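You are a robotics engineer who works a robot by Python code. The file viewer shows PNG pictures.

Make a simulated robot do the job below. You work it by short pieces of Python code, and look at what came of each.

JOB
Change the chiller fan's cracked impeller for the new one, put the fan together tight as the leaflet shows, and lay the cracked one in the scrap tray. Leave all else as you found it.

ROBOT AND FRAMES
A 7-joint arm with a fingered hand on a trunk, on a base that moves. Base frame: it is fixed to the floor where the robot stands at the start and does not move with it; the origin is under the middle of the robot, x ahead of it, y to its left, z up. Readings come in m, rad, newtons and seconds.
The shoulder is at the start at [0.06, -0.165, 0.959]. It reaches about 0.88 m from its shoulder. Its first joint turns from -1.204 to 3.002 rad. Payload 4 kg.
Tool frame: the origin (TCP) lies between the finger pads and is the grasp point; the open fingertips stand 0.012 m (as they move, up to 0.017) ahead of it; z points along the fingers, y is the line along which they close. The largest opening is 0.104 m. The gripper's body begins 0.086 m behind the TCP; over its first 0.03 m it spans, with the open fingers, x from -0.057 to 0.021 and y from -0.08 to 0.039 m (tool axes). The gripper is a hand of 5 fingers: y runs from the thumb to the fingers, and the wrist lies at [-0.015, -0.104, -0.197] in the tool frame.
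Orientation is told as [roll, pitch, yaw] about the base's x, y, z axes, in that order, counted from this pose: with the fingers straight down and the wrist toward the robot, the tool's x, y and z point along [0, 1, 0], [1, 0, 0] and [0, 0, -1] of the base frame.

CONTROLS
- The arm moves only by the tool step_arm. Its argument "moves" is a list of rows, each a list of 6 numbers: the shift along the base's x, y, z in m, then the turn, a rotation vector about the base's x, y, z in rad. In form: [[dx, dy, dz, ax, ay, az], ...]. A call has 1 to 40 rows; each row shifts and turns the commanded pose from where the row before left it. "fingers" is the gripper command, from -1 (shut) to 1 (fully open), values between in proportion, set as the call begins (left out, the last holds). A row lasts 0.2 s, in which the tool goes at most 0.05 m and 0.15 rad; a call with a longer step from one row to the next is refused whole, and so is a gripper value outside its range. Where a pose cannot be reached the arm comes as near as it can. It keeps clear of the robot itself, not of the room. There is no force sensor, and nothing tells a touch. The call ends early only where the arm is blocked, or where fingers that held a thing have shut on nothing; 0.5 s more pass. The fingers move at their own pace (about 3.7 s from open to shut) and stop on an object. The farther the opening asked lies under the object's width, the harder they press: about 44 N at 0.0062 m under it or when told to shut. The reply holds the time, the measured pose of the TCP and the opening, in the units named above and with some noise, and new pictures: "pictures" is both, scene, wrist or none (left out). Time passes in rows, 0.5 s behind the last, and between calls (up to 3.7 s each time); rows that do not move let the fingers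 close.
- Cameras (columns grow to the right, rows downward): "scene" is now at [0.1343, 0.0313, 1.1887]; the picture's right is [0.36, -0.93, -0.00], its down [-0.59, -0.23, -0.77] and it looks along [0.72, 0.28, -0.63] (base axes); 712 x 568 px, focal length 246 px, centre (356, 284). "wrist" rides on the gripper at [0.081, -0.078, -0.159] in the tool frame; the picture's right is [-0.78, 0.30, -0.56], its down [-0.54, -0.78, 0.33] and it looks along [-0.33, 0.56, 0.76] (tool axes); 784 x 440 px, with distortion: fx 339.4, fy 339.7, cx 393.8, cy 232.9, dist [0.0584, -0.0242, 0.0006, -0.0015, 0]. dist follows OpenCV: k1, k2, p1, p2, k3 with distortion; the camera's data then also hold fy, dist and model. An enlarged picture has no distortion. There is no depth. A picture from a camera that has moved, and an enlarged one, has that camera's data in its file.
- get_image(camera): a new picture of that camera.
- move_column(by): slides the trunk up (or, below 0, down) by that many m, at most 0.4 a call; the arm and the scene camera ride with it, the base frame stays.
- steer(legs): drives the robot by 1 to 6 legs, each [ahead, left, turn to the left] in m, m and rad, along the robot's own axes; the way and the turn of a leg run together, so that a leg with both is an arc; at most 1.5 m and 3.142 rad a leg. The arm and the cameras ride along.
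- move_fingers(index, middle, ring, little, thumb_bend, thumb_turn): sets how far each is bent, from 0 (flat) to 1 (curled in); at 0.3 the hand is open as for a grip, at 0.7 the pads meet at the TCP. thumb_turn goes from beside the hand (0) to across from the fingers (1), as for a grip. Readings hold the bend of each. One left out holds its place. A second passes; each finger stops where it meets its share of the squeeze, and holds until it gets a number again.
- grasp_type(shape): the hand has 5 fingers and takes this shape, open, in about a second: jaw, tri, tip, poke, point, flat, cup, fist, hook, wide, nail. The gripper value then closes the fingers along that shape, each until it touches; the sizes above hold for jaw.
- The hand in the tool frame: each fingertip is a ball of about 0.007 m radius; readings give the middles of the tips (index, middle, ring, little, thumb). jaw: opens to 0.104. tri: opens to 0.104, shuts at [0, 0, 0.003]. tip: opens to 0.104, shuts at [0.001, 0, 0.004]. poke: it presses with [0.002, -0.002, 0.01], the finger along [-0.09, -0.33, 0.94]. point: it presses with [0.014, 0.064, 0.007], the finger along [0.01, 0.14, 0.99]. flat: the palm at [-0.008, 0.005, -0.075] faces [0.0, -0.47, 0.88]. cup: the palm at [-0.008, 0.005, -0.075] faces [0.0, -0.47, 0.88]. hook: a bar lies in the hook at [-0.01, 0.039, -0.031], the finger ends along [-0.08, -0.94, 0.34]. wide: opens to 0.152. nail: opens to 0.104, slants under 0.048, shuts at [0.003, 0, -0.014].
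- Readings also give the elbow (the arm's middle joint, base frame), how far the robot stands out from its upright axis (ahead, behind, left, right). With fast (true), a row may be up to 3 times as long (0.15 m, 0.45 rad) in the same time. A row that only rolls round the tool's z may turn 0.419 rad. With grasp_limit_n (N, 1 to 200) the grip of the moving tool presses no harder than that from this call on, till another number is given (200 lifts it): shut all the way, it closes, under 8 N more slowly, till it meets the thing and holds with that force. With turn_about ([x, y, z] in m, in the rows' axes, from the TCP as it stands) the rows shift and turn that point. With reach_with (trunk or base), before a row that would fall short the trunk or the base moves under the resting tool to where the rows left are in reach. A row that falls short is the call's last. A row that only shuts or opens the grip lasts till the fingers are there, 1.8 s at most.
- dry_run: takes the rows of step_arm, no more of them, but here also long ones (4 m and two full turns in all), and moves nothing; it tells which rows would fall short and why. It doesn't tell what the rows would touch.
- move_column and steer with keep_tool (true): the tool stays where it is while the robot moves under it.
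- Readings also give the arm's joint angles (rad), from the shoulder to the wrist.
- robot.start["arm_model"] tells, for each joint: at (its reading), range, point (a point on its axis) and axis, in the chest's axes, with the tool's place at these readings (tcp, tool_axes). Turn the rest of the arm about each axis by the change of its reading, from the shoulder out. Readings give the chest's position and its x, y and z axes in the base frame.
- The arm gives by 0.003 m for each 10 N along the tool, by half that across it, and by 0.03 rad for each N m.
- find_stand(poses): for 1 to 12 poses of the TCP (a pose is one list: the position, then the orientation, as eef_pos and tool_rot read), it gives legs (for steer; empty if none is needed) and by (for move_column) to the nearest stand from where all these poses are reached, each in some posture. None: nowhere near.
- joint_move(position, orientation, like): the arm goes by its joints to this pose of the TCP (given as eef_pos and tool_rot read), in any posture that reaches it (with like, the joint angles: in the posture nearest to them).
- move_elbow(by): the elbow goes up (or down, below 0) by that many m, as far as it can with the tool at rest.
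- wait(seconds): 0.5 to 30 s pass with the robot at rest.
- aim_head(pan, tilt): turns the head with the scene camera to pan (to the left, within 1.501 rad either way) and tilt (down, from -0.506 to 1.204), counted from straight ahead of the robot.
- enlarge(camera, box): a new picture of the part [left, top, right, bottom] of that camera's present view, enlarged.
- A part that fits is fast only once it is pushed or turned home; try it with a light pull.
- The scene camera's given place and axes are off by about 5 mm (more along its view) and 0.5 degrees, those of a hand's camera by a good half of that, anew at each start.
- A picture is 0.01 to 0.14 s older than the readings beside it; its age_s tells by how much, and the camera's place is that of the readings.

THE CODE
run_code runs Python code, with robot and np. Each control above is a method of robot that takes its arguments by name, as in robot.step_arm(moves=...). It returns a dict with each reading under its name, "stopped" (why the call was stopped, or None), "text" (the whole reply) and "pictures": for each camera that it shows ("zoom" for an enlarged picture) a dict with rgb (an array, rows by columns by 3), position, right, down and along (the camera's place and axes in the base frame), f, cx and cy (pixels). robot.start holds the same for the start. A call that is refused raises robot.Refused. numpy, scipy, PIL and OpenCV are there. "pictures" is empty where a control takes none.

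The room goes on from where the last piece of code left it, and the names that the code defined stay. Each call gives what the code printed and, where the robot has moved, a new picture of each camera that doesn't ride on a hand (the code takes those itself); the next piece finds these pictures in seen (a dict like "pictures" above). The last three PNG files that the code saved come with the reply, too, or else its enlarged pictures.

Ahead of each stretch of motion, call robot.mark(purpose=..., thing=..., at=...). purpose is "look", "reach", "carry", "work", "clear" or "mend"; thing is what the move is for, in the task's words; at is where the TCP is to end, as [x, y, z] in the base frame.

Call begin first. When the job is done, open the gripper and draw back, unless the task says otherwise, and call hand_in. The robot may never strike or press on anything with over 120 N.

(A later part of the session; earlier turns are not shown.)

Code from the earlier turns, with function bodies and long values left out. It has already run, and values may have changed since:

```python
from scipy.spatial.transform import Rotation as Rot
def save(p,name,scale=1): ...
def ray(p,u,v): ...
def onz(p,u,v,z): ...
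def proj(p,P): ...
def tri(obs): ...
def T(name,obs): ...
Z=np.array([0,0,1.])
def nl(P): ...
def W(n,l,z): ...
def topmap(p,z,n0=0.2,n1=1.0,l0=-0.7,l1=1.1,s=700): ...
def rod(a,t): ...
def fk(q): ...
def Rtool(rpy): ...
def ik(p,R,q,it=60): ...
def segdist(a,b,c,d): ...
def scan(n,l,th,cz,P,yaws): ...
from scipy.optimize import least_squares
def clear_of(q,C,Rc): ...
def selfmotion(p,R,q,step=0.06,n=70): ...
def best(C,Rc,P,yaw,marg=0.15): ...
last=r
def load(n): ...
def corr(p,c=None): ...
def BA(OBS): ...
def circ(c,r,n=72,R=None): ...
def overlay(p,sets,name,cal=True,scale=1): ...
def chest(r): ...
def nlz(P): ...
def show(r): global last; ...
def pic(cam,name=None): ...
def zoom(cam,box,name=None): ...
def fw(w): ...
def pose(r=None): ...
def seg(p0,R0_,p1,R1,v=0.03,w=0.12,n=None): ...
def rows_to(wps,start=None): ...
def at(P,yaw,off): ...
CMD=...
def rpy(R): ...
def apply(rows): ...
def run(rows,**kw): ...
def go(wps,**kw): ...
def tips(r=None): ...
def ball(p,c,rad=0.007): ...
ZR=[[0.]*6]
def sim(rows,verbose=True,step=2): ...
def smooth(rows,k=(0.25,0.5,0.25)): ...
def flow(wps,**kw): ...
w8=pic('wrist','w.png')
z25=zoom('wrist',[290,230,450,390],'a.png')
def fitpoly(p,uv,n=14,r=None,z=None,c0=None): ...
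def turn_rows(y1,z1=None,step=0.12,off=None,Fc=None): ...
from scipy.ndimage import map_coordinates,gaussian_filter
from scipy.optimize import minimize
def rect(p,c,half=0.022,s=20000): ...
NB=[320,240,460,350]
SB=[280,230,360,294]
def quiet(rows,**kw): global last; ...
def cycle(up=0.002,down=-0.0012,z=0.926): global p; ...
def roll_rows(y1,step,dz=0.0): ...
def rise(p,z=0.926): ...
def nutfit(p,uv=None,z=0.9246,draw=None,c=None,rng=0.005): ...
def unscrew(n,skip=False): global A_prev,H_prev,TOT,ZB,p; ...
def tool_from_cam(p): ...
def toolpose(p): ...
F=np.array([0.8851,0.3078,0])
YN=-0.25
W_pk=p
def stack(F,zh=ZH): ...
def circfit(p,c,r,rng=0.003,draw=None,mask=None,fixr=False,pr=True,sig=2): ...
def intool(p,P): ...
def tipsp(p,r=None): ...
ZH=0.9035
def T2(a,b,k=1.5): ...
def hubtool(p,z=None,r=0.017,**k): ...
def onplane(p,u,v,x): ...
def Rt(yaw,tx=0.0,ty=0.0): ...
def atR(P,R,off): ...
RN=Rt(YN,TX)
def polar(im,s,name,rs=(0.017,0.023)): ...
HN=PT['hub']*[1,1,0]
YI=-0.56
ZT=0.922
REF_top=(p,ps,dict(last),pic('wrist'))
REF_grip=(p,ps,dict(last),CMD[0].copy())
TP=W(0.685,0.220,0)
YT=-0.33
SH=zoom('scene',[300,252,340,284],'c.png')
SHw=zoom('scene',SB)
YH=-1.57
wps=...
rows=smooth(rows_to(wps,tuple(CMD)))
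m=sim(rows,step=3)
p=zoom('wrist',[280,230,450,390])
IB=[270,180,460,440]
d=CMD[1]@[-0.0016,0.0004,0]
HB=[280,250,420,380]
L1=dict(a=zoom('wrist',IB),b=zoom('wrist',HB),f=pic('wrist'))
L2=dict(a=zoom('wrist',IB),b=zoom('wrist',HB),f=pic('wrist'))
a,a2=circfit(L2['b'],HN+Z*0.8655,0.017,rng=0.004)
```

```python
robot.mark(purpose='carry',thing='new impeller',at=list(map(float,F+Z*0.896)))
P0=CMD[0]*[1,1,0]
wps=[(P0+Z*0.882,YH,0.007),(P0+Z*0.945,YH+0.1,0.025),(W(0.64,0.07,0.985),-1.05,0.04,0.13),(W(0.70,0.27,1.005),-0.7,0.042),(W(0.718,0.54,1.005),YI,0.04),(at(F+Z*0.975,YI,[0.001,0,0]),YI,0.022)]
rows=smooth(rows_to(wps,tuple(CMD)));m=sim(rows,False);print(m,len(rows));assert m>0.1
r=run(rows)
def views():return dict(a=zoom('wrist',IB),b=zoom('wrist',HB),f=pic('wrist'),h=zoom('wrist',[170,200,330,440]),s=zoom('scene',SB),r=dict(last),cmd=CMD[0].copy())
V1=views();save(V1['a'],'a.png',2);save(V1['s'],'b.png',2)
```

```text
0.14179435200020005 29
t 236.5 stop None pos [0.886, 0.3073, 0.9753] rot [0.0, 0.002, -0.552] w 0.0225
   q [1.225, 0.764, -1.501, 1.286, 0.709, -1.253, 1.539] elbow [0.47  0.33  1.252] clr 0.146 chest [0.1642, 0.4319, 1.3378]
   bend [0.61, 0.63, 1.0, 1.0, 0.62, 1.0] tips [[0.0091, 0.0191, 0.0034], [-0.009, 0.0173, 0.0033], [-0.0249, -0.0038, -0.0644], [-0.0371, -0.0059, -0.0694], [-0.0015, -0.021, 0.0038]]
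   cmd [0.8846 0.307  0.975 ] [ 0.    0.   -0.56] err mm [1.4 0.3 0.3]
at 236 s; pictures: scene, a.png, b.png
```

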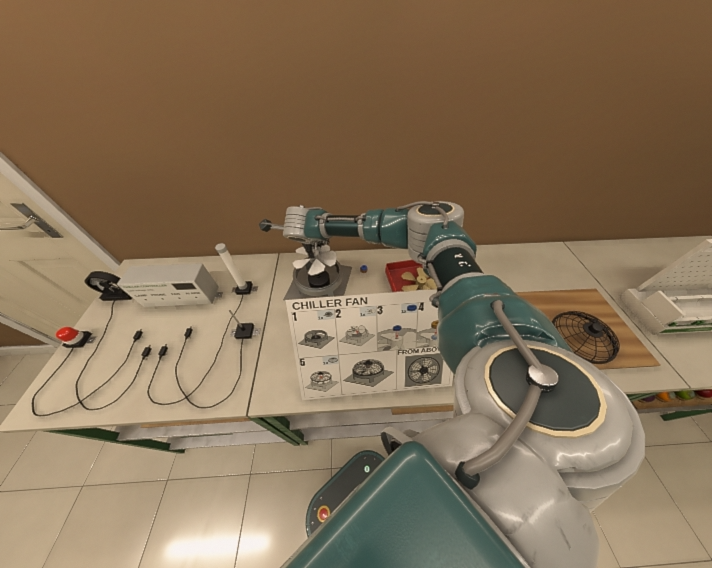

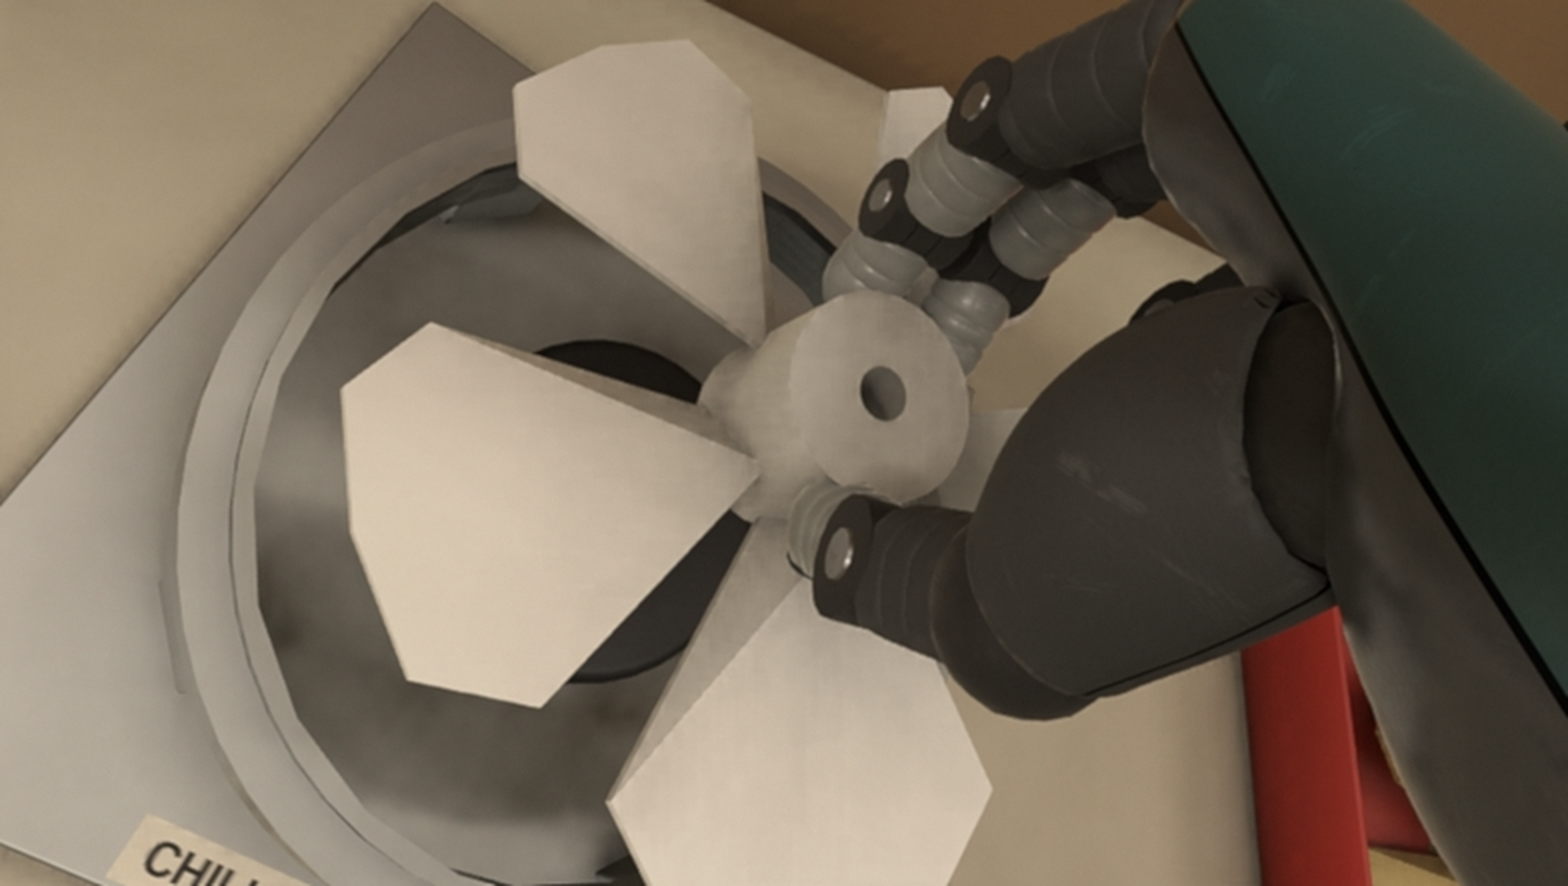

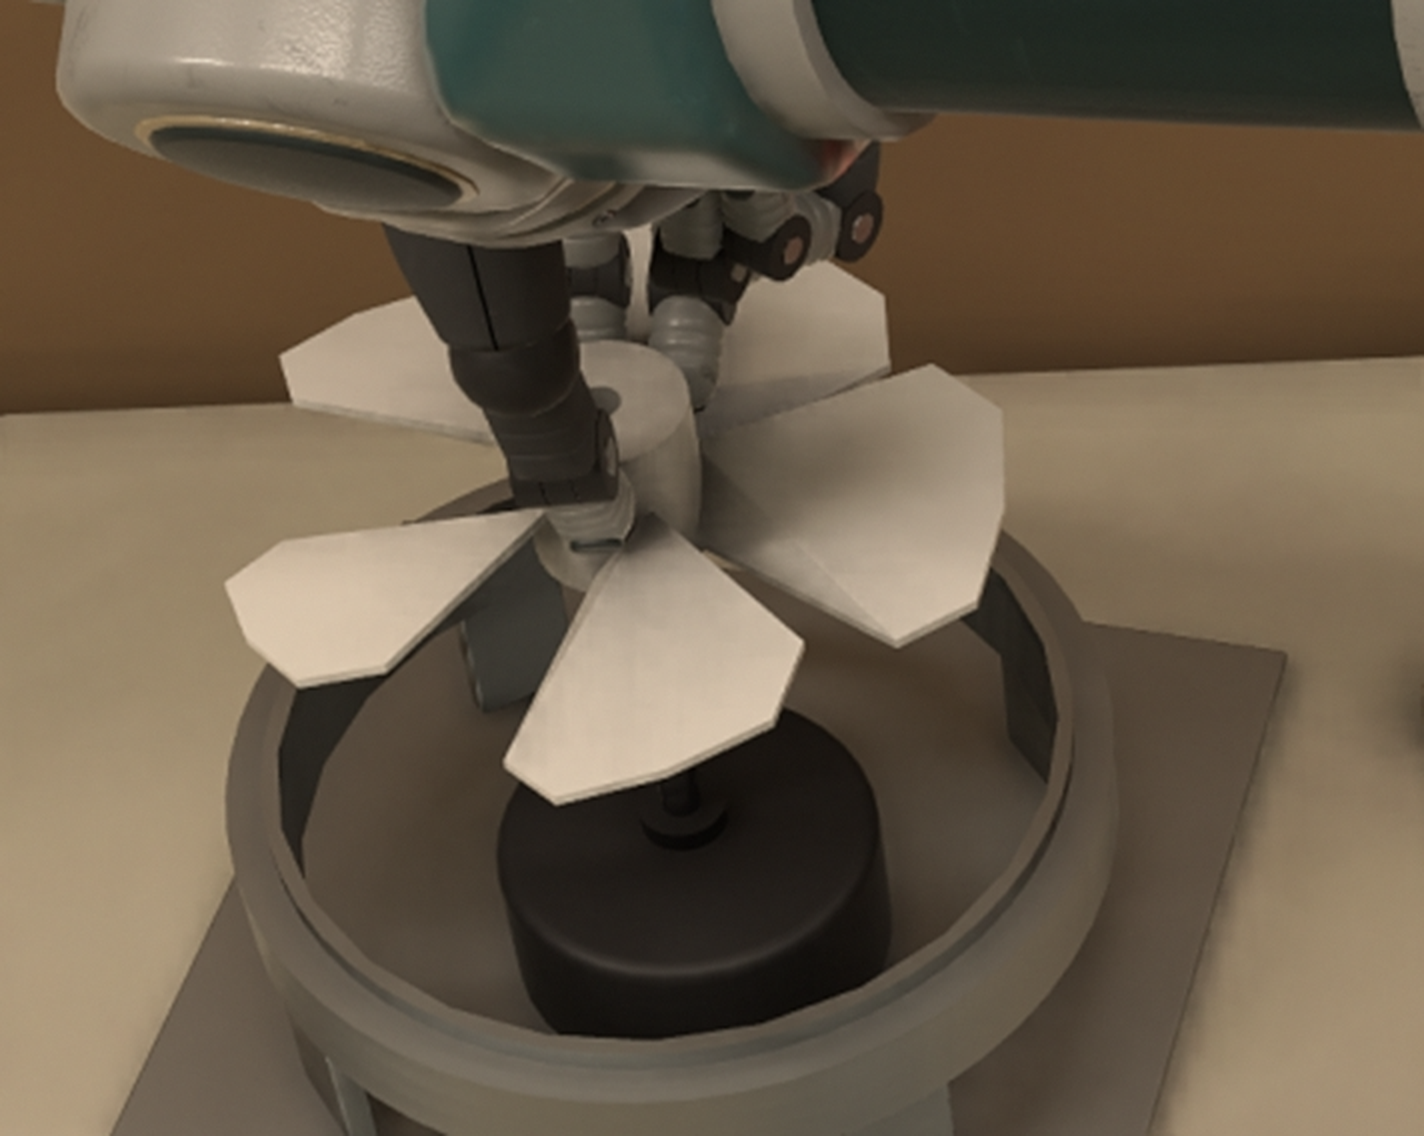

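```python
cL={(0,0):(448,281),(0,1):(357,333),(0,2):(350,468),(0,3):(388,623),(0,4):(513,665),(-1,0):(783,100),(-1,1):(729,37),(-1,2):(645,32),(-1,3):(556,59),(-1,4):(552,144),(1,0):(575,775),(1,4):(959,809),(-2,0):(1042,346),(-2,1):(1060,271),'h':(884,395)}
cW={(0,0):(431,323),(0,1):(343,389),(0,2):(352,528),(0,3):(409,681),(0,4):(540,708),(-1,0):(749,99),(-1,1):(690,40),(-1,2):(603,46),(-1,3):(516,86),(-1,4):(521,175),(1,0):(610,802),(1,4):(992,788),(-2,4):(889,91),(-2,3):(942,87),'h':(883,393)}
cS={(1,0):(504,764),(1,1):(555,800),(1,2):(664,771),(1,3):(773,720),(1,4):(804,642),(0,4):(386,666),(0,3):(299,683),(0,2):(243,640),(0,1):(225,584),(0,0):(284,540),(2,0):(897,642),(2,1):(976,604),(2,2):(1004,511),(2,3):(1001,410),(2,4):(933,364),(-2,0):(890,368),(-2,1):(883,295),(-1,4):(292,399),(-1,3):(279,355)}
def mpts(M,keys):
    return np.array([[0,0,0] if k=='h' else [M[k[1],0]*np.cos(M[k[1],1]+k[0]*2*np.pi/5),M[k[1],0]*np.sin(M[k[1],1]+k[0]*2*np.pi/5),M[k[1],2]] for k in keys])
def rres(p,c,M,t,R,k=2):return (proj(corr(p),mpts(M,list(c))@R.T+t)-(np.array(list(c.values()))+0.5)/k+0.5).ravel()
def Rimp(a):return Rot.from_rotvec([a[0],a[1],0]).as_matrix()@rod(Z,a[2])
_,hL=circfit(L1['b'],HN+Z*0.8655,0.017,rng=0.004)
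M0=np.array([[0.065,-0.35,-0.028],[0.076,-0.2,-0.027],[0.077,0,-0.02],[0.076,0.2,-0.014],[0.065,0.35,-0.013]])
def res(x):
    M=x[:15].reshape(5,3)
    return np.r_[rres(L1['a'],cL,M,x[15:18],Rimp([x[28],x[29],x[18]])),rres(V1['a'],cW,M,x[19:22],Rimp(x[22:25])),rres(V1['s'],cS,M,x[25:28],Rimp(x[22:25])),M[2,1]*1e3,(x[17]-hL[2])/0.0005,(x[25:28]-x[19:22])/0.002,x[28:30]/0.004]
s=least_squares(res,np.r_[M0.ravel(),hL,0.7,F+Z*0.982,0,0,1.8,F+Z*0.982,0,0],x_scale=0.01,loss='soft_l1')
MI=s.x[:15].reshape(5,3);print(MI,np.sqrt(np.mean(s.fun**2)),np.abs(s.fun).max());print(s.x[15:])
tW=s.x[19:22];RI=Rimp(s.x[22:25]);tS=s.x[25:28]
print('axis up',RI[:,2],'top in tool',intool(V1['a'],tW),'bottom',tW-0.034*RI[:,2],intool(V1['a'],tW-0.034*RI[:,2]),'scene bottom',tS-0.034*RI[:,2])
```

```text
circle at [ 0.47   -0.2566  0.8655] r 0.01696 by size [ 0.4698 -0.2568  0.8652]
[[ 0.0647 -0.4538 -0.0303]
 [ 0.0752 -0.2692 -0.0269]
 [ 0.0753 -0.     -0.0219]
 [ 0.0753  0.2837 -0.0165]
 [ 0.0647  0.4689 -0.0131]] 0.46728488153266684 1.5756029908285996
[ 0.4698 -0.2569  0.8652  0.5778  0.8888  0.3091  0.9822 -0.0082  0.0107
  1.6928  0.8878  0.3091  0.9799 -0.003  -0.001 ]
axis up [0.0107 0.0082 0.9999] top in tool [ 0.0021 -0.0003 -0.0073] bottom [0.8884 0.3089 0.9482] [ 0.0016 -0.0004  0.0267] scene bottom [0.8874 0.3088 0.9459]
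at 236 s; pictures: none, as the robot has not moved
```

```python
def edgefit(p,circles,c0,win=0.004,draw=None,free=False):
    "shift (dx,dy[,dz]) that lays horizontal circles (r,z,a0,a1) about c0 on image edges"
    q=corr(p);f=np.log(gaussian_filter(p['rgb'].astype(float),(1,1,0))+15);Hh,Ww=f.shape[:2]
    P=[];Dn=[]
    for r_,z_,a0,a1 in circles:
        a=np.radians(np.arange(a0,a1,1.5));d=np.stack([np.cos(a),np.sin(a),0*a],1);P.append(c0+Z*z_+r_*d);Dn.append(np.cross(Z,d))
    P=np.vstack(P);Tn=np.vstack(Dn)
    uv=proj(q,P);t=proj(q,P+Tn*1e-4)-uv;t/=np.linalg.norm(t,axis=1)[:,None];n=np.c_[-t[:,1],t[:,0]]
    ok=(uv[:,0]>15)&(uv[:,0]<Ww-15)&(uv[:,1]>15)&(uv[:,1]<Hh-15);P=P[ok];n=n[ok]
    def sc(d,e=1.0):
        uv=proj(q,P+d);A=uv+e*n;B=uv-e*n
        g=np.stack([map_coordinates(f[...,k],[A[:,1],A[:,0]],order=1)-map_coordinates(f[...,k],[B[:,1],B[:,0]],order=1) for k in range(3)],1)
        return np.sqrt(np.linalg.norm(g,axis=1)).mean()
    g=np.arange(-win,win+1e-5,0.0004)
    b=max((sc(np.array([x,y,0]),1.5),x,y) for x in g for y in g);x0=np.array(b[1:])*1e3
    x=minimize(lambda x:-sc(np.r_[x*1e-3,0]),x0,method='Nelder-Mead',options=dict(initial_simplex=x0+np.vstack([np.zeros(2),np.eye(2)*0.2]))).x*1e-3
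    if draw:overlay(p,[P+np.r_[x,0]],draw,scale=2)
    return c0+np.r_[x,0],sc(np.r_[x,0])
tipS=onz(corr(SH),290,241.5,ZT);print('tip scene',tipS)
best_=max((edgefit(SHw,[(r_,0.887,-180,180)],F,0.003)[::-1]+(r_,) for r_ in np.arange(0.087,0.0911,0.0005)),key=lambda t:t[0]);print(best_)
for nme,pp_,ar in (('w8',w8,(-50,150)),('top',REF_top[3],(20,185)),('V1',V1['a'],(20,185)),('pk',W_pk,(-150,-10))):
    b=max((edgefit(pp_,[(r_,0.887,*ar)],F,0.003)[::-1]+(r_,) for r_ in np.arange(0.087,0.0911,0.0005)),key=lambda t:t[0]);print(nme,b)
print('tip top',onz(corr(REF_top[0]),570/1.5,345/1.5,ZT),'nut w8',onz(corr(z25),372.5,208.5,0.924))
edgefit(SHw,[(best_[2],0.887,-180,180)],F,0.003,draw='a.png')
edgefit(V1['a'],[(best_[2],0.887,20,185)],F,0.003,draw='b.png');
```

```text
tip scene [0.8845 0.3078 0.922 ]
(np.float64(0.5401413362227093), array([0.8827, 0.3083, 0.    ]), np.float64(0.0895))
w8 (np.float64(0.42525231067995306), array([0.8854, 0.3075, 0.    ]), np.float64(0.0905))
top (np.float64(0.4503241642428688), array([0.8854, 0.3092, 0.    ]), np.float64(0.0895))
V1 (np.float64(0.4281970226967545), array([0.8869, 0.3085, 0.    ]), np.float64(0.09))
pk (np.float64(0.6137098798599301), array([0.8845, 0.3086, 0.    ]), np.float64(0.0895))
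tip top [0.8856 0.3078 0.922 ] nut w8 [0.8849 0.3066 0.924 ]
at 236 s; pictures: a.png, b.png
```

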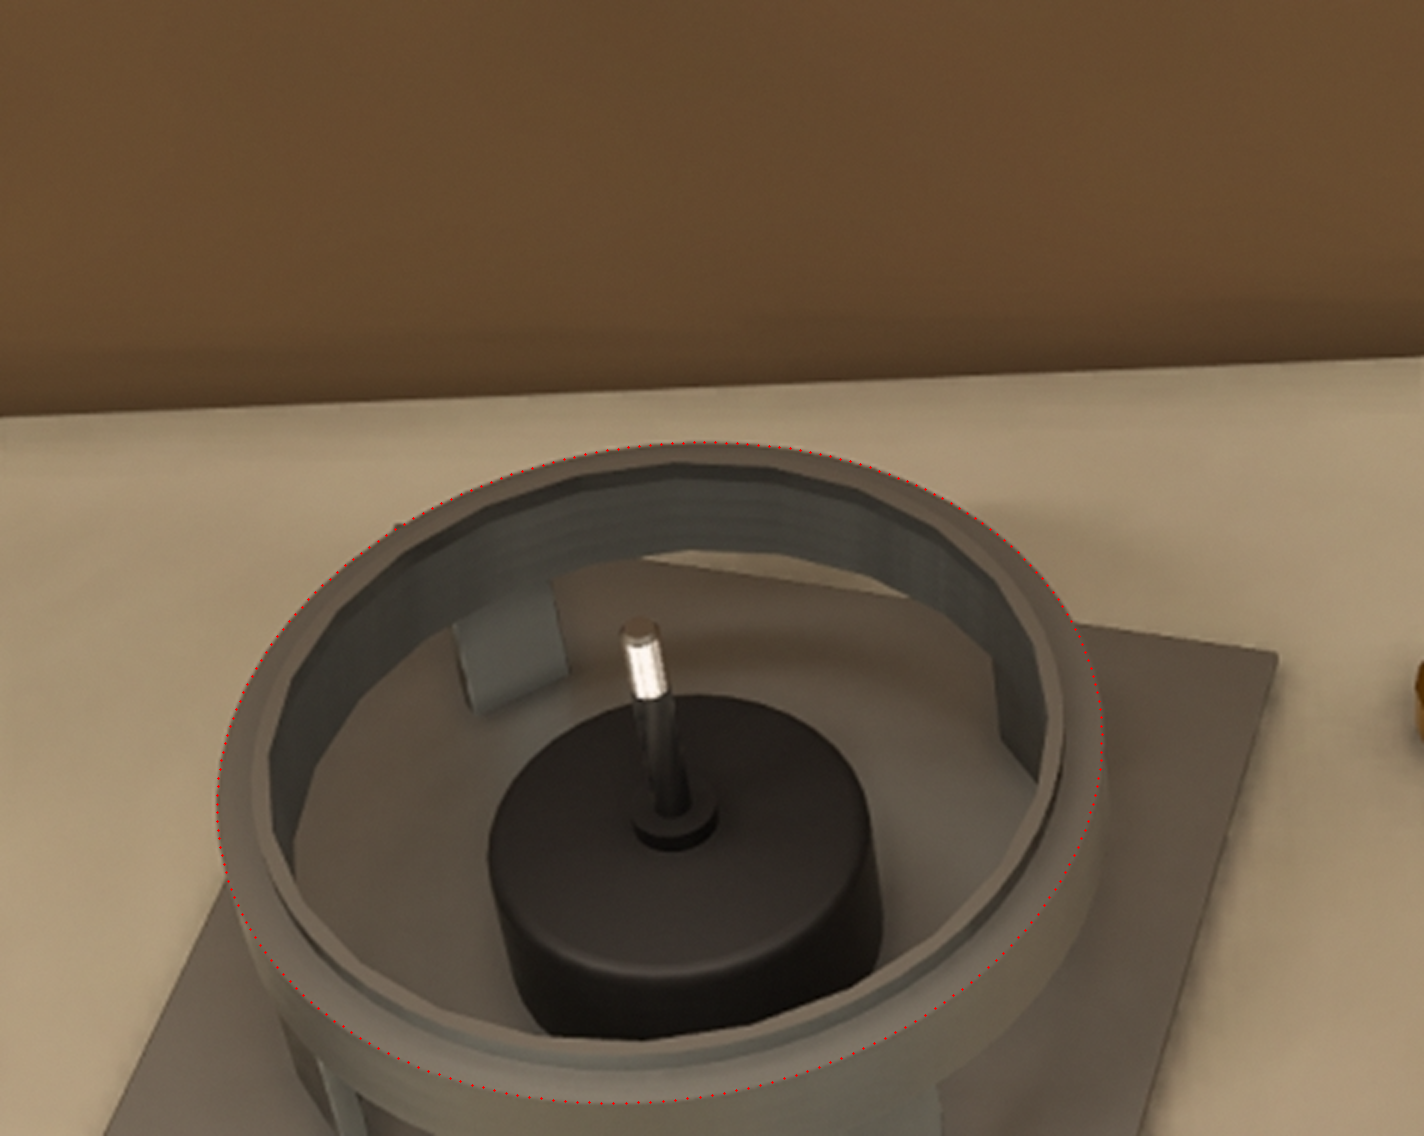

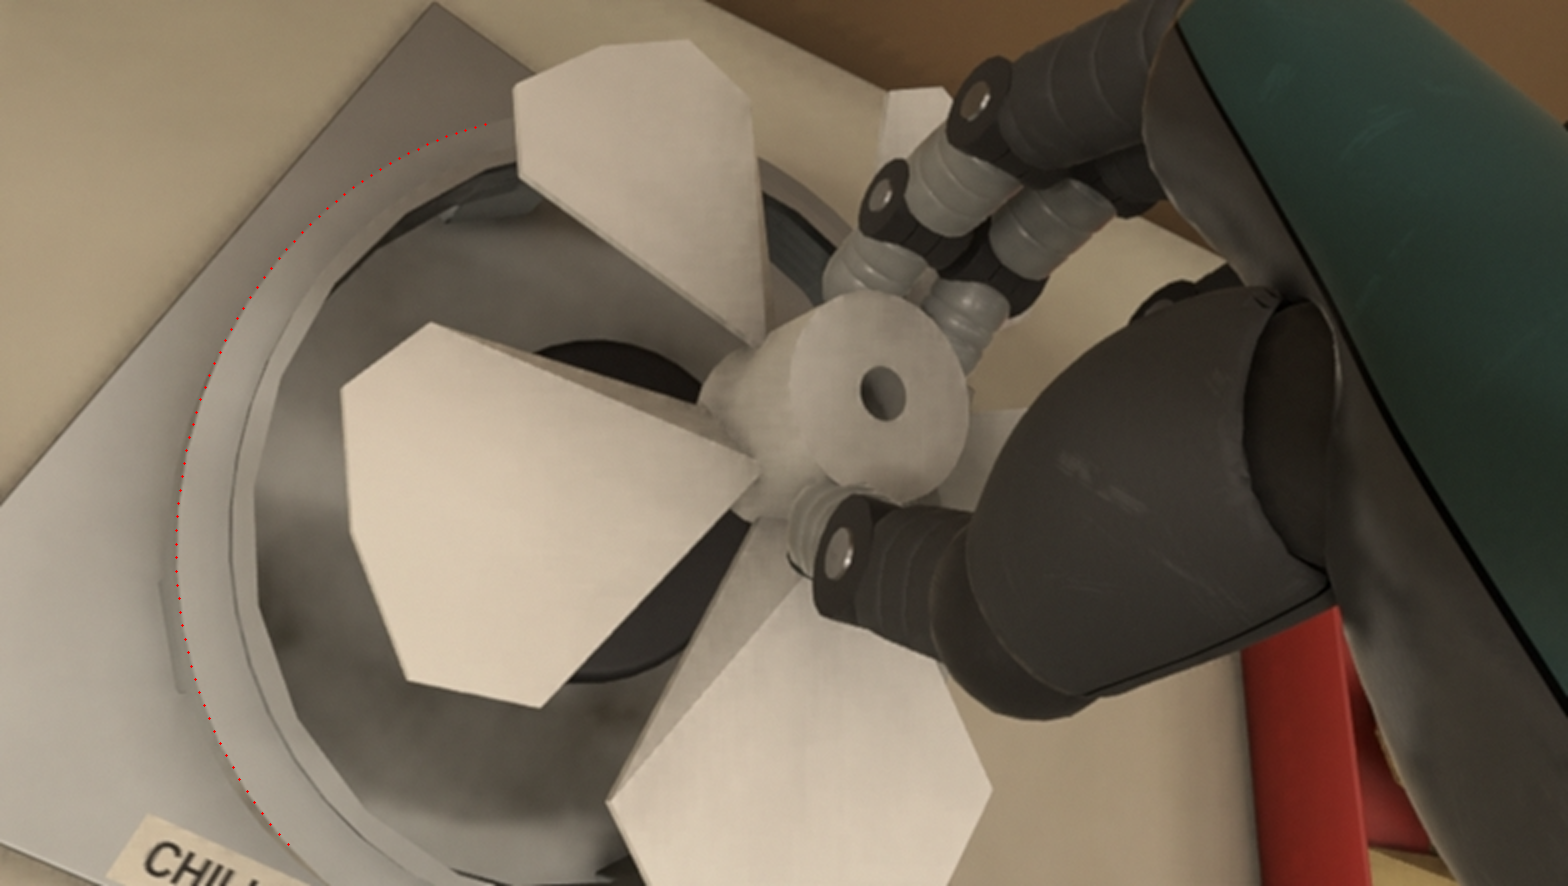

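```python
ZS=0.8848
def axisW(p,ar=None):
    y=np.degrees(rpy(toolpose(p)[1])[2])+134
    return edgefit(p,[(0.0895,ZS,y-85,y+85)],F,0.0032)[0]
def axisS(p):return edgefit(p,[(0.0895,ZS,-180,180)],F,0.0032)[0]
def tang(p):
    d=corr(p)['position']-F;d[2]=0;return np.cross(Z,d/np.linalg.norm(d))
def combine(pw,ew,psn,es,wr=0.35):
    tw,ts=tang(pw),tang(psn);A=np.array([tw[:2],ts[:2],wr*np.cross(tw,Z)[:2]]);b=np.array([tw@ew,ts@es,wr*np.cross(tw,Z)@ew])
    return np.r_[np.linalg.lstsq(A,b,rcond=None)[0],0]
aw,as_=axisW(V1['a']),axisS(V1['s']);bw=tW-0.034*RI[:,2];bs=tS-0.034*RI[:,2]
e=combine(V1['a'],bw-aw,V1['s'],bs-as_);print(aw,as_,bw-aw,bs-as_,e)
BT=intool(V1['a'],bw);RIT=toolpose(V1['a'])[1].T@RI
R1=Rot.from_rotvec([0.009,-0.0125,0]).as_matrix()@CMD[1]
Pb=CMD[0]+CMD[1]@BT-e
dz=ZT+0.003-0.9475
r=go([(Pb+Z*dz*0.5-R1@BT,R1,0.006),(Pb+Z*dz-R1@BT,R1,0.004)])
V2=views();save(V2['a'],'a.png',1);save(V2['s'],'b.png',2)
def outline(R,t,n=8):
    P=[];Tn=[]
    for k in range(5):
        c=mpts(MI,[(k,j) for j in range(5)])@R.T+t
        for j in range(4):
            for u in np.linspace(0.1,0.9,n):P.append(c[j]+(c[j+1]-c[j])*u);Tn.append(c[j+1]-c[j])
    return np.array(P),np.array(Tn)
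def shiftfit(p,P,Tn,win=0.003):
    q=corr(p);f=np.log(gaussian_filter(p['rgb'].astype(float),(1,1,0))+15)
    uv=proj(q,P);t=proj(q,P+Tn*1e-2)-uv;t/=np.linalg.norm(t,axis=1)[:,None];n=np.c_[-t[:,1],t[:,0]]
    def sc(d,e=1.0):
        uv=proj(q,P+d);A=uv+e*n;B=uv-e*n
        g=np.stack([map_coordinates(f[...,k],[A[:,1],A[:,0]],order=1,mode='nearest')-map_coordinates(f[...,k],[B[:,1],B[:,0]],order=1,mode='nearest') for k in range(3)],1)
        return np.sqrt(np.linalg.norm(g,axis=1)).mean()
    g=np.arange(-win,win+1e-5,0.0004)
    b=max((sc(np.array([x,y,0]),1.5),x,y) for x in g for y in g);x0=np.array(b[1:])*1e3
    return np.r_[minimize(lambda x:-sc(np.r_[x*1e-3,0]),x0,method='Nelder-Mead',options=dict(initial_simplex=x0+np.vstack([np.zeros(2),np.eye(2)*0.2]))).x*1e-3,0]
def align(V):
    tp,tR=toolpose(V['a']);bw=tp+tR@BT;R=tR@RIT
    P,Tn=outline(R,bw+0.034*R[:,2]);dw=shiftfit(V['a'],P,Tn);ds=shiftfit(V['s'],P,Tn,0.006)
    aw,as_=axisW(V['a']),axisS(V['s']);e=combine(V['a'],bw-aw,V['s'],bw+ds-as_)
    print('inhand shift',dw,'wrist',bw-aw,'scene',bw+ds-as_,'-> off',e*1000,'tilt',R[:2,2]);return e
align(V1);e=align(V2)
```

```text
[0.8873 0.3089 0.    ] [0.8845 0.3081 0.    ] [ 0.0012 -0.      0.9482] [0.0029 0.0007 0.9459] [0.0011 0.0009 0.    ]
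t 237.8 stop None pos [0.8863, 0.3074, 0.9527] rot [0.009, -0.005, -0.551] w 0.0225
   q [1.206, 0.756, -1.534, 1.264, 0.691, -1.203, 1.576] elbow [0.468 0.328 1.244] clr 0.135 chest [0.1643, 0.432, 1.3374]
   bend [0.61, 0.63, 1.0, 1.0, 0.61, 1.0] tips [[0.0091, 0.0191, 0.0034], [-0.0086, 0.0166, 0.004], [-0.0249, -0.0038, -0.0644], [-0.0371, -0.0059, -0.0694], [-0.0002, -0.0215, 0.003]]
   cmd [0.8832 0.3058 0.9525] [ 0.0143 -0.0058 -0.56  ] err mm [3.1 1.6 0.2]
inhand shift [0.0001 0.0005 0.    ] wrist [ 0.0012 -0.      0.9482] scene [-0.0003  0.0013  0.9482] -> off [1.0483 0.9083 0.    ] tilt [0.0108 0.0082]
inhand shift [0.0007 0.0006 0.    ] wrist [ 0.0008 -0.0009  0.9258] scene [0.0005 0.0003 0.9258] -> off [0.6487 0.1583 0.    ] tilt [-0.0008  0.005 ]
at 238 s; pictures: scene, a.png, b.png
```

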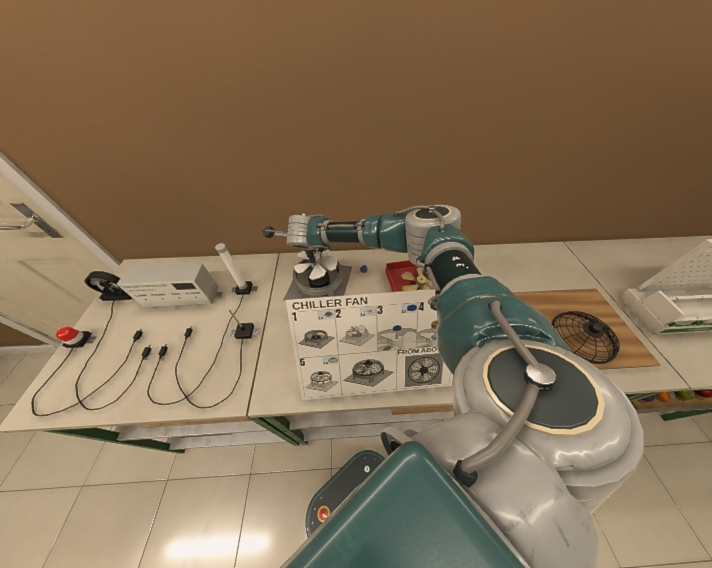

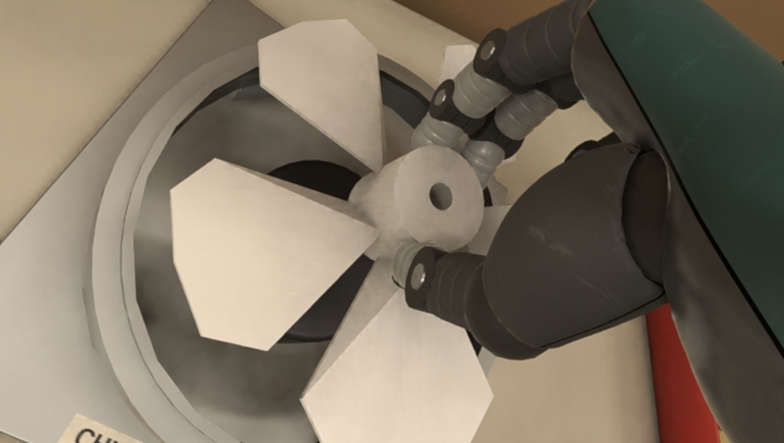

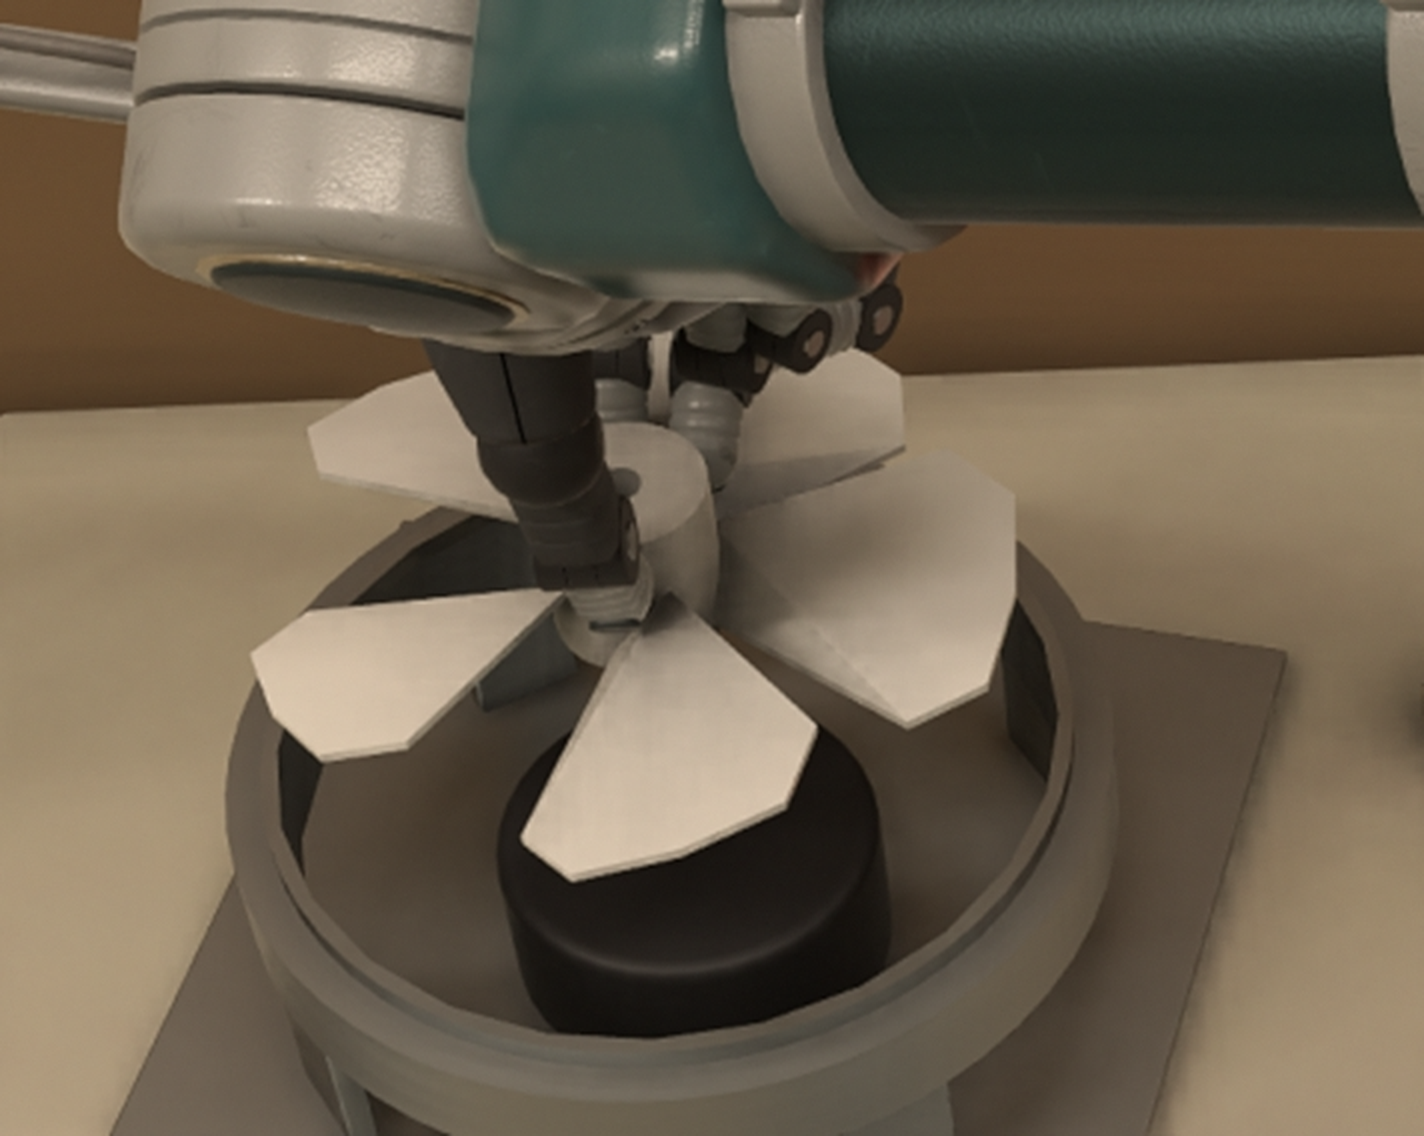

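```python
r=run([[-0.0011,-0.0002,-0.001,0,0,0]]+[[0,0,-0.002,0,0,0]]*5)
V3=views();save(V3['a'],'a.png',1);save(V3['s'],'b.png',1);e=align(V3)
```

```text
t 239.4 stop None pos [0.8831, 0.3058, 0.943] rot [0.011, -0.005, -0.551] w 0.0225
   q [1.185, 0.752, -1.534, 1.255, 0.677, -1.187, 1.588] elbow [0.468 0.33  1.239] clr 0.127 chest [0.1643, 0.432, 1.3374]
   bend [0.61, 0.63, 1.0, 1.0, 0.6, 1.0] tips [[0.0091, 0.0191, 0.0034], [-0.0087, 0.017, 0.004], [-0.0249, -0.0038, -0.0644], [-0.0371, -0.0059, -0.0694], [-0.0002, -0.0215, 0.003]]
   cmd [0.8821 0.3056 0.9415] [ 0.0143 -0.0058 -0.56  ] err mm [1.  0.2 1.5]
inhand shift [0.0009 0.0005 0.    ] wrist [-0.0015 -0.0016  0.915 ] scene [-0.0019 -0.0002  0.915 ] -> off [-1.6637 -0.4283  0.    ] tilt [-0.0015  0.003 ]
at 239 s; pictures: scene, a.png, b.png
```

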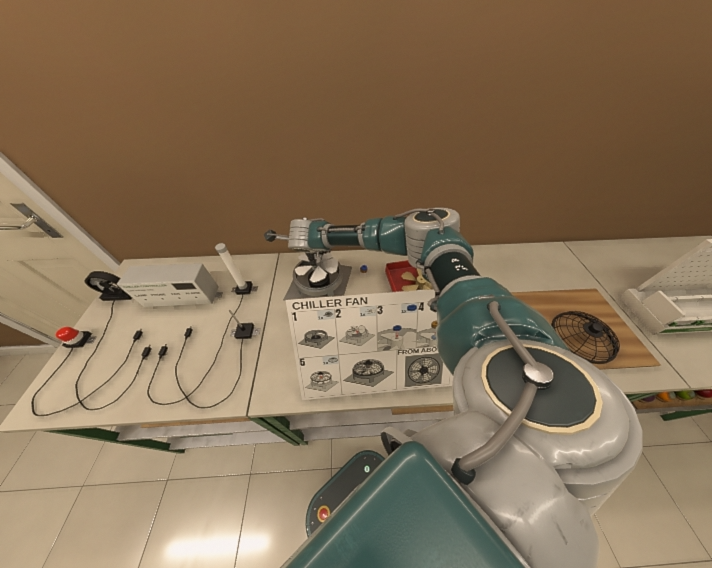

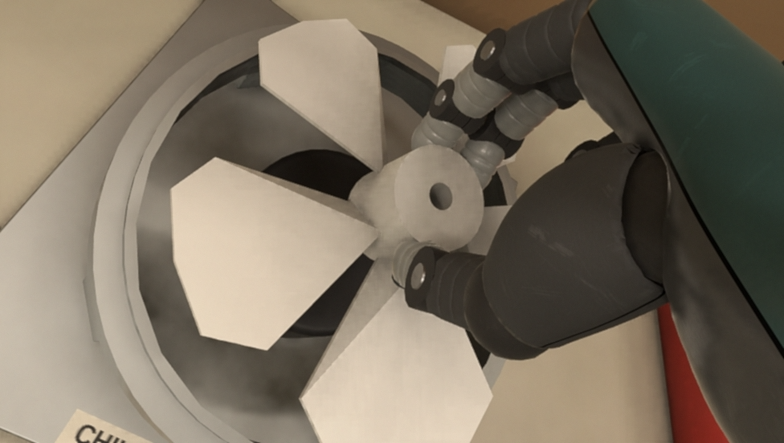

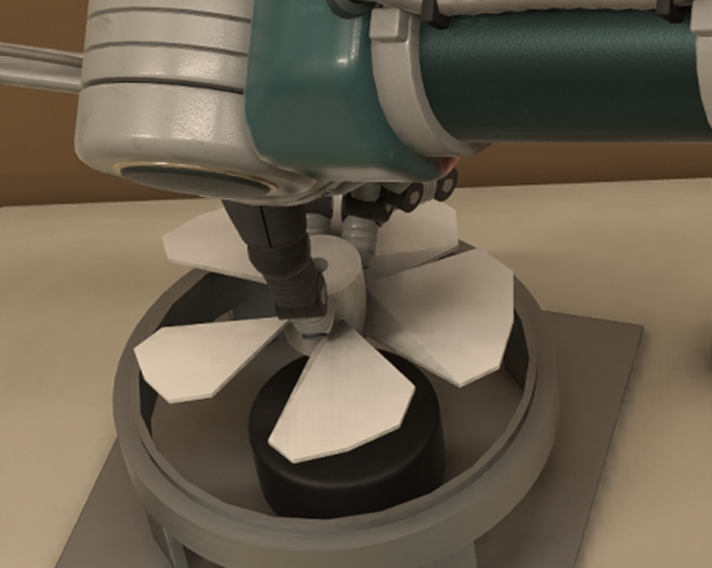

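```python
r=run([[0.0007,0.0003,-0.003,0,0,0]]+[[0,0,-0.005,0,0,0]]*6)
V4=views();save(V4['b'],'a.png',1);save(V4['s'],'b.png',1);e=align(V4)
```

```text
t 241.2 stop None pos [0.884, 0.3073, 0.908] rot [0.011, -0.005, -0.551] w 0.0225
   q [1.133, 0.71, -1.536, 1.178, 0.644, -1.129, 1.606] elbow [0.463 0.342 1.224] clr 0.107 chest [0.1644, 0.4318, 1.3374]
   bend [0.61, 0.63, 1.0, 1.0, 0.6, 1.0] tips [[0.0091, 0.0191, 0.0034], [-0.0087, 0.017, 0.004], [-0.0249, -0.0038, -0.0644], [-0.0371, -0.0059, -0.0694], [-0.0002, -0.0215, 0.003]]
   cmd [0.8828 0.3059 0.9085] [ 0.0143 -0.0058 -0.56  ] err mm [ 1.2  1.4 -0.5]
inhand shift [0.001  0.0003 0.    ] wrist [-0.0009 -0.0008  0.8811] scene [-0.0009  0.0002  0.8811] -> off [-1.0429  0.0804  0.    ] tilt [-0.0001  0.0042]
at 241 s; pictures: scene, a.png, b.png
```

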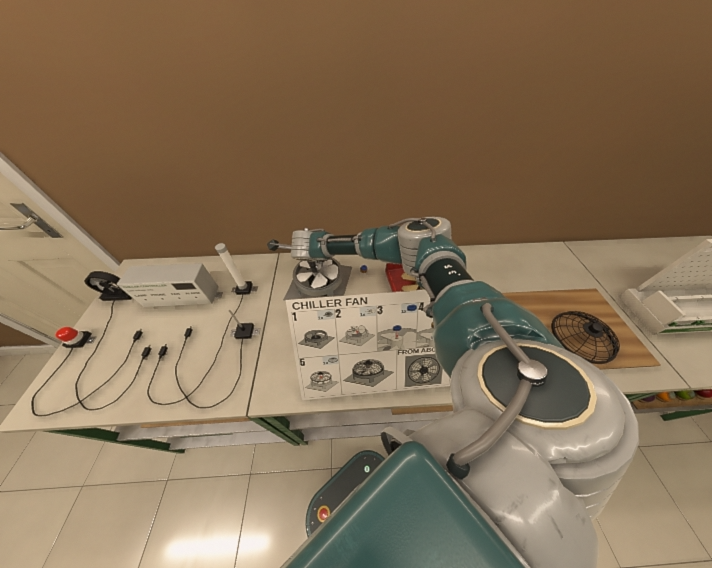

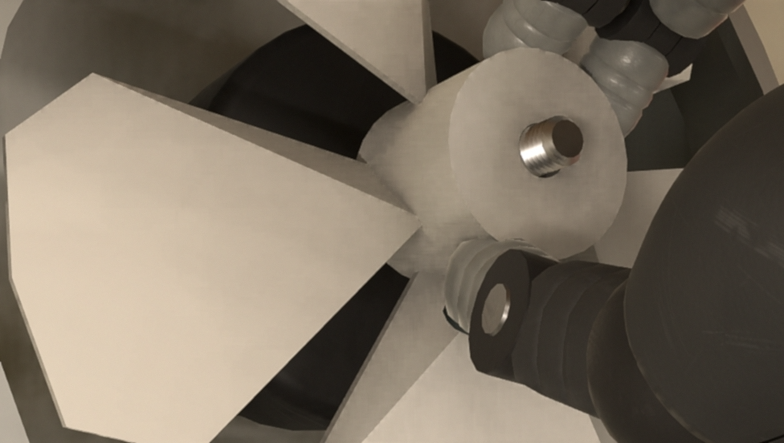

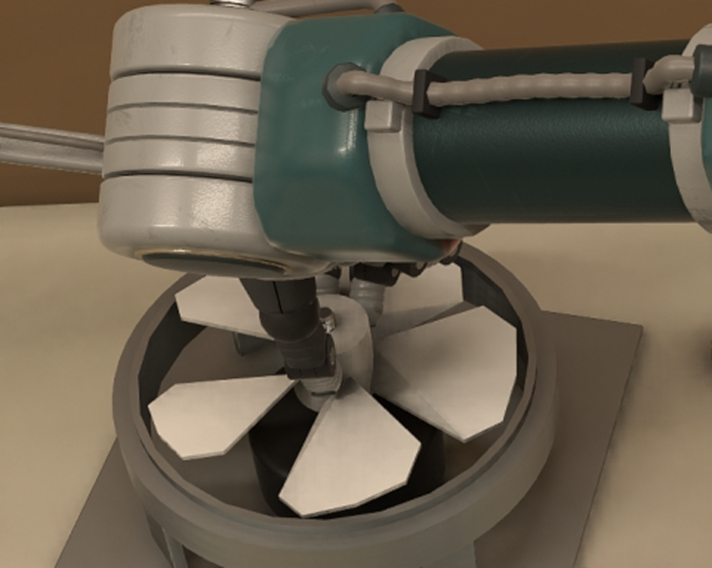

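```python
r=run([[0,0,-0.004,0,0,0]]*2+[[0,0,-0.003,0,0,0],[0,0,-0.002,0,0,0],[0,0,-0.0015,0,0,0]])
p=zoom('wrist',NB);save(p,'a.png',1.5);ps=zoom('scene',SB,'b.png')
def standout(p,z=ZH,r=0.017):
    a,a2=circfit(p,F+Z*z,r,pr=False);t,_=circfit(p,F+Z*ZT,0.003,pr=False,fixr=True)
    o=corr(p)['position'];d=o-t;u=d[:2]/np.linalg.norm(d[:2])
    return (ZT+((a-t)[:2]@u)*d[2]/np.linalg.norm(d[:2])-z)*1000
print('new',standout(p),'old',standout(REF_grip[0]),standout(REF_top[0]),hubtool(p))
```

```text
t 242.5 stop None pos [0.8834, 0.3069, 0.897] rot [0.009, -0.007, -0.552] w 0.0225
   q [1.112, 0.693, -1.534, 1.143, 0.63, -1.105, 1.611] elbow [0.458 0.342 1.214] clr 0.099 chest [0.1637, 0.4323, 1.3374]
   bend [0.61, 0.63, 1.0, 1.0, 0.6, 1.0] tips [[0.0091, 0.0191, 0.0034], [-0.0087, 0.017, 0.004], [-0.0249, -0.0038, -0.0644], [-0.0371, -0.0059, -0.0694], [-0.0002, -0.0215, 0.003]]
   cmd [0.8828 0.3059 0.894 ] [ 0.0143 -0.0058 -0.56  ] err mm [0.6 1.  3. ]
new 19.53895455554777 old 18.744568921103543 19.283223429590322 (array([ 0.0025, -0.0003, -0.0082]), array([ 0.0023, -0.0001, -0.0078]))
at 242 s; pictures: scene, a.png, b.png
```

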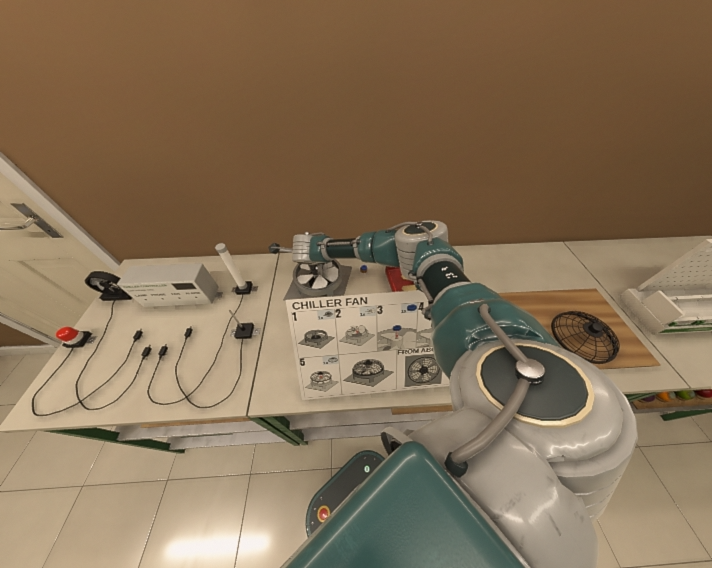

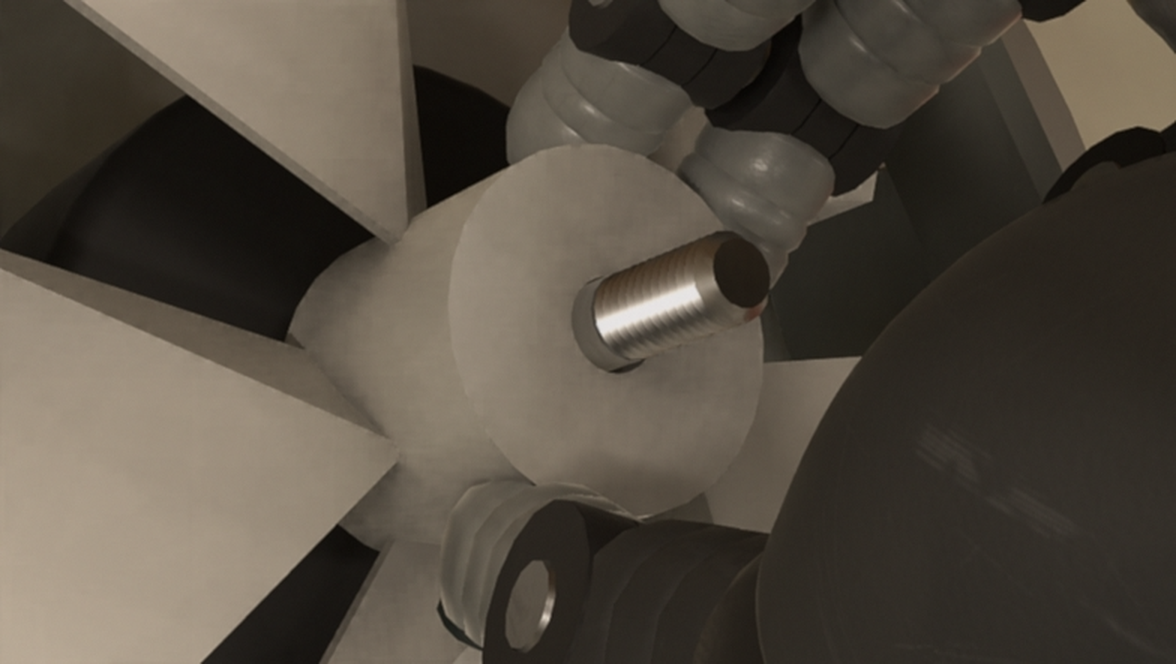

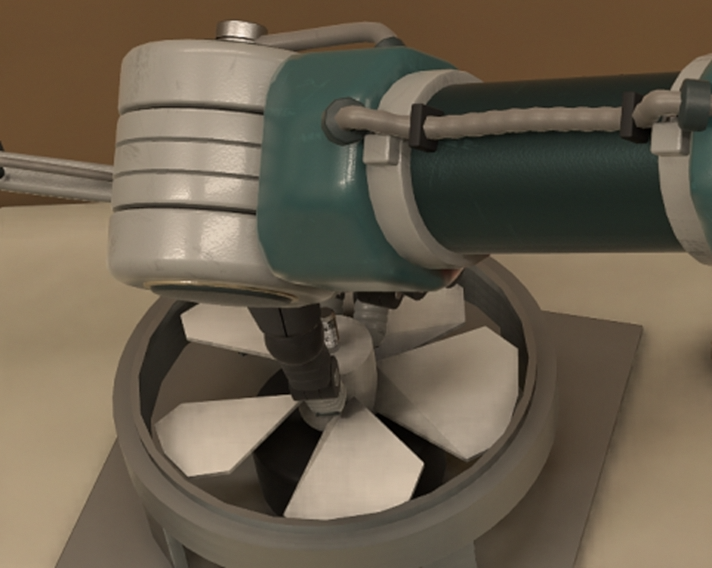

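```python
robot.mark(purpose='clear',thing='new impeller',at=list(map(float,F+Z*0.96)))
r=run(ZR+smooth(rows_to([(CMD[0]+Z*0.03,CMD[1],0.012),(F+Z*0.96,YI,0.02)],tuple(CMD))),fingers=fw(0.048))
IMP_done=(zoom('wrist',[290,230,450,390],'c.png'),zoom('scene',SB))
C,Rc=chest(last)
SPP=np.array([0.8738,0.1258,0])
Ph=atR(SPP+Z*0.925,RN,[0.0017,-0.0002,-0.015])
b=best(C,Rc,Ph,YN,0.4);qb,ok=ik(Rc.T@(Ph-C),Rc.T@RN,b[1]);qa=np.array(last['joint angles']);print(qb,ok)
for s_ in np.linspace(0,1,6):
    q=qa+(qb-qa)*s_;print(nlz(C+Rc@fk(q)[0]),round(clear_of(q,C,Rc)[0],3))
```

```text
t 245.5 stop None pos [0.8864, 0.3078, 0.9607] rot [0.0, 0.004, -0.55] w 0.0486
   q [1.213, 0.752, -1.52, 1.26, 0.705, -1.223, 1.552] elbow [0.468 0.332 1.248] clr 0.139 chest [0.1642, 0.4324, 1.3376]
   bend [0.51, 0.52, 0.95, 0.96, 0.51, 1.0] tips [[0.0087, 0.0318, 0.0037], [-0.0077, 0.032, 0.0036], [-0.0247, -0.0068, -0.0541], [-0.037, -0.0093, -0.0616], [-0.0005, -0.0319, 0.0033]]
   cmd [0.8851 0.3078 0.96  ] [ 0.    0.   -0.56] err mm [1.3 0.  0.7]
[ 1.3893  1.0424 -2.0807  1.1912  0.8327 -0.4984  1.3599] True
[0.721 0.598 0.961] 0.139
[0.738 0.57  0.949] 0.142
[0.753 0.537 0.938] 0.144
[0.764 0.502 0.927] 0.146
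[0.772 0.463 0.918] 0.146
[0.776 0.422 0.91 ] 0.144
at 245 s; pictures: scene, c.png
```

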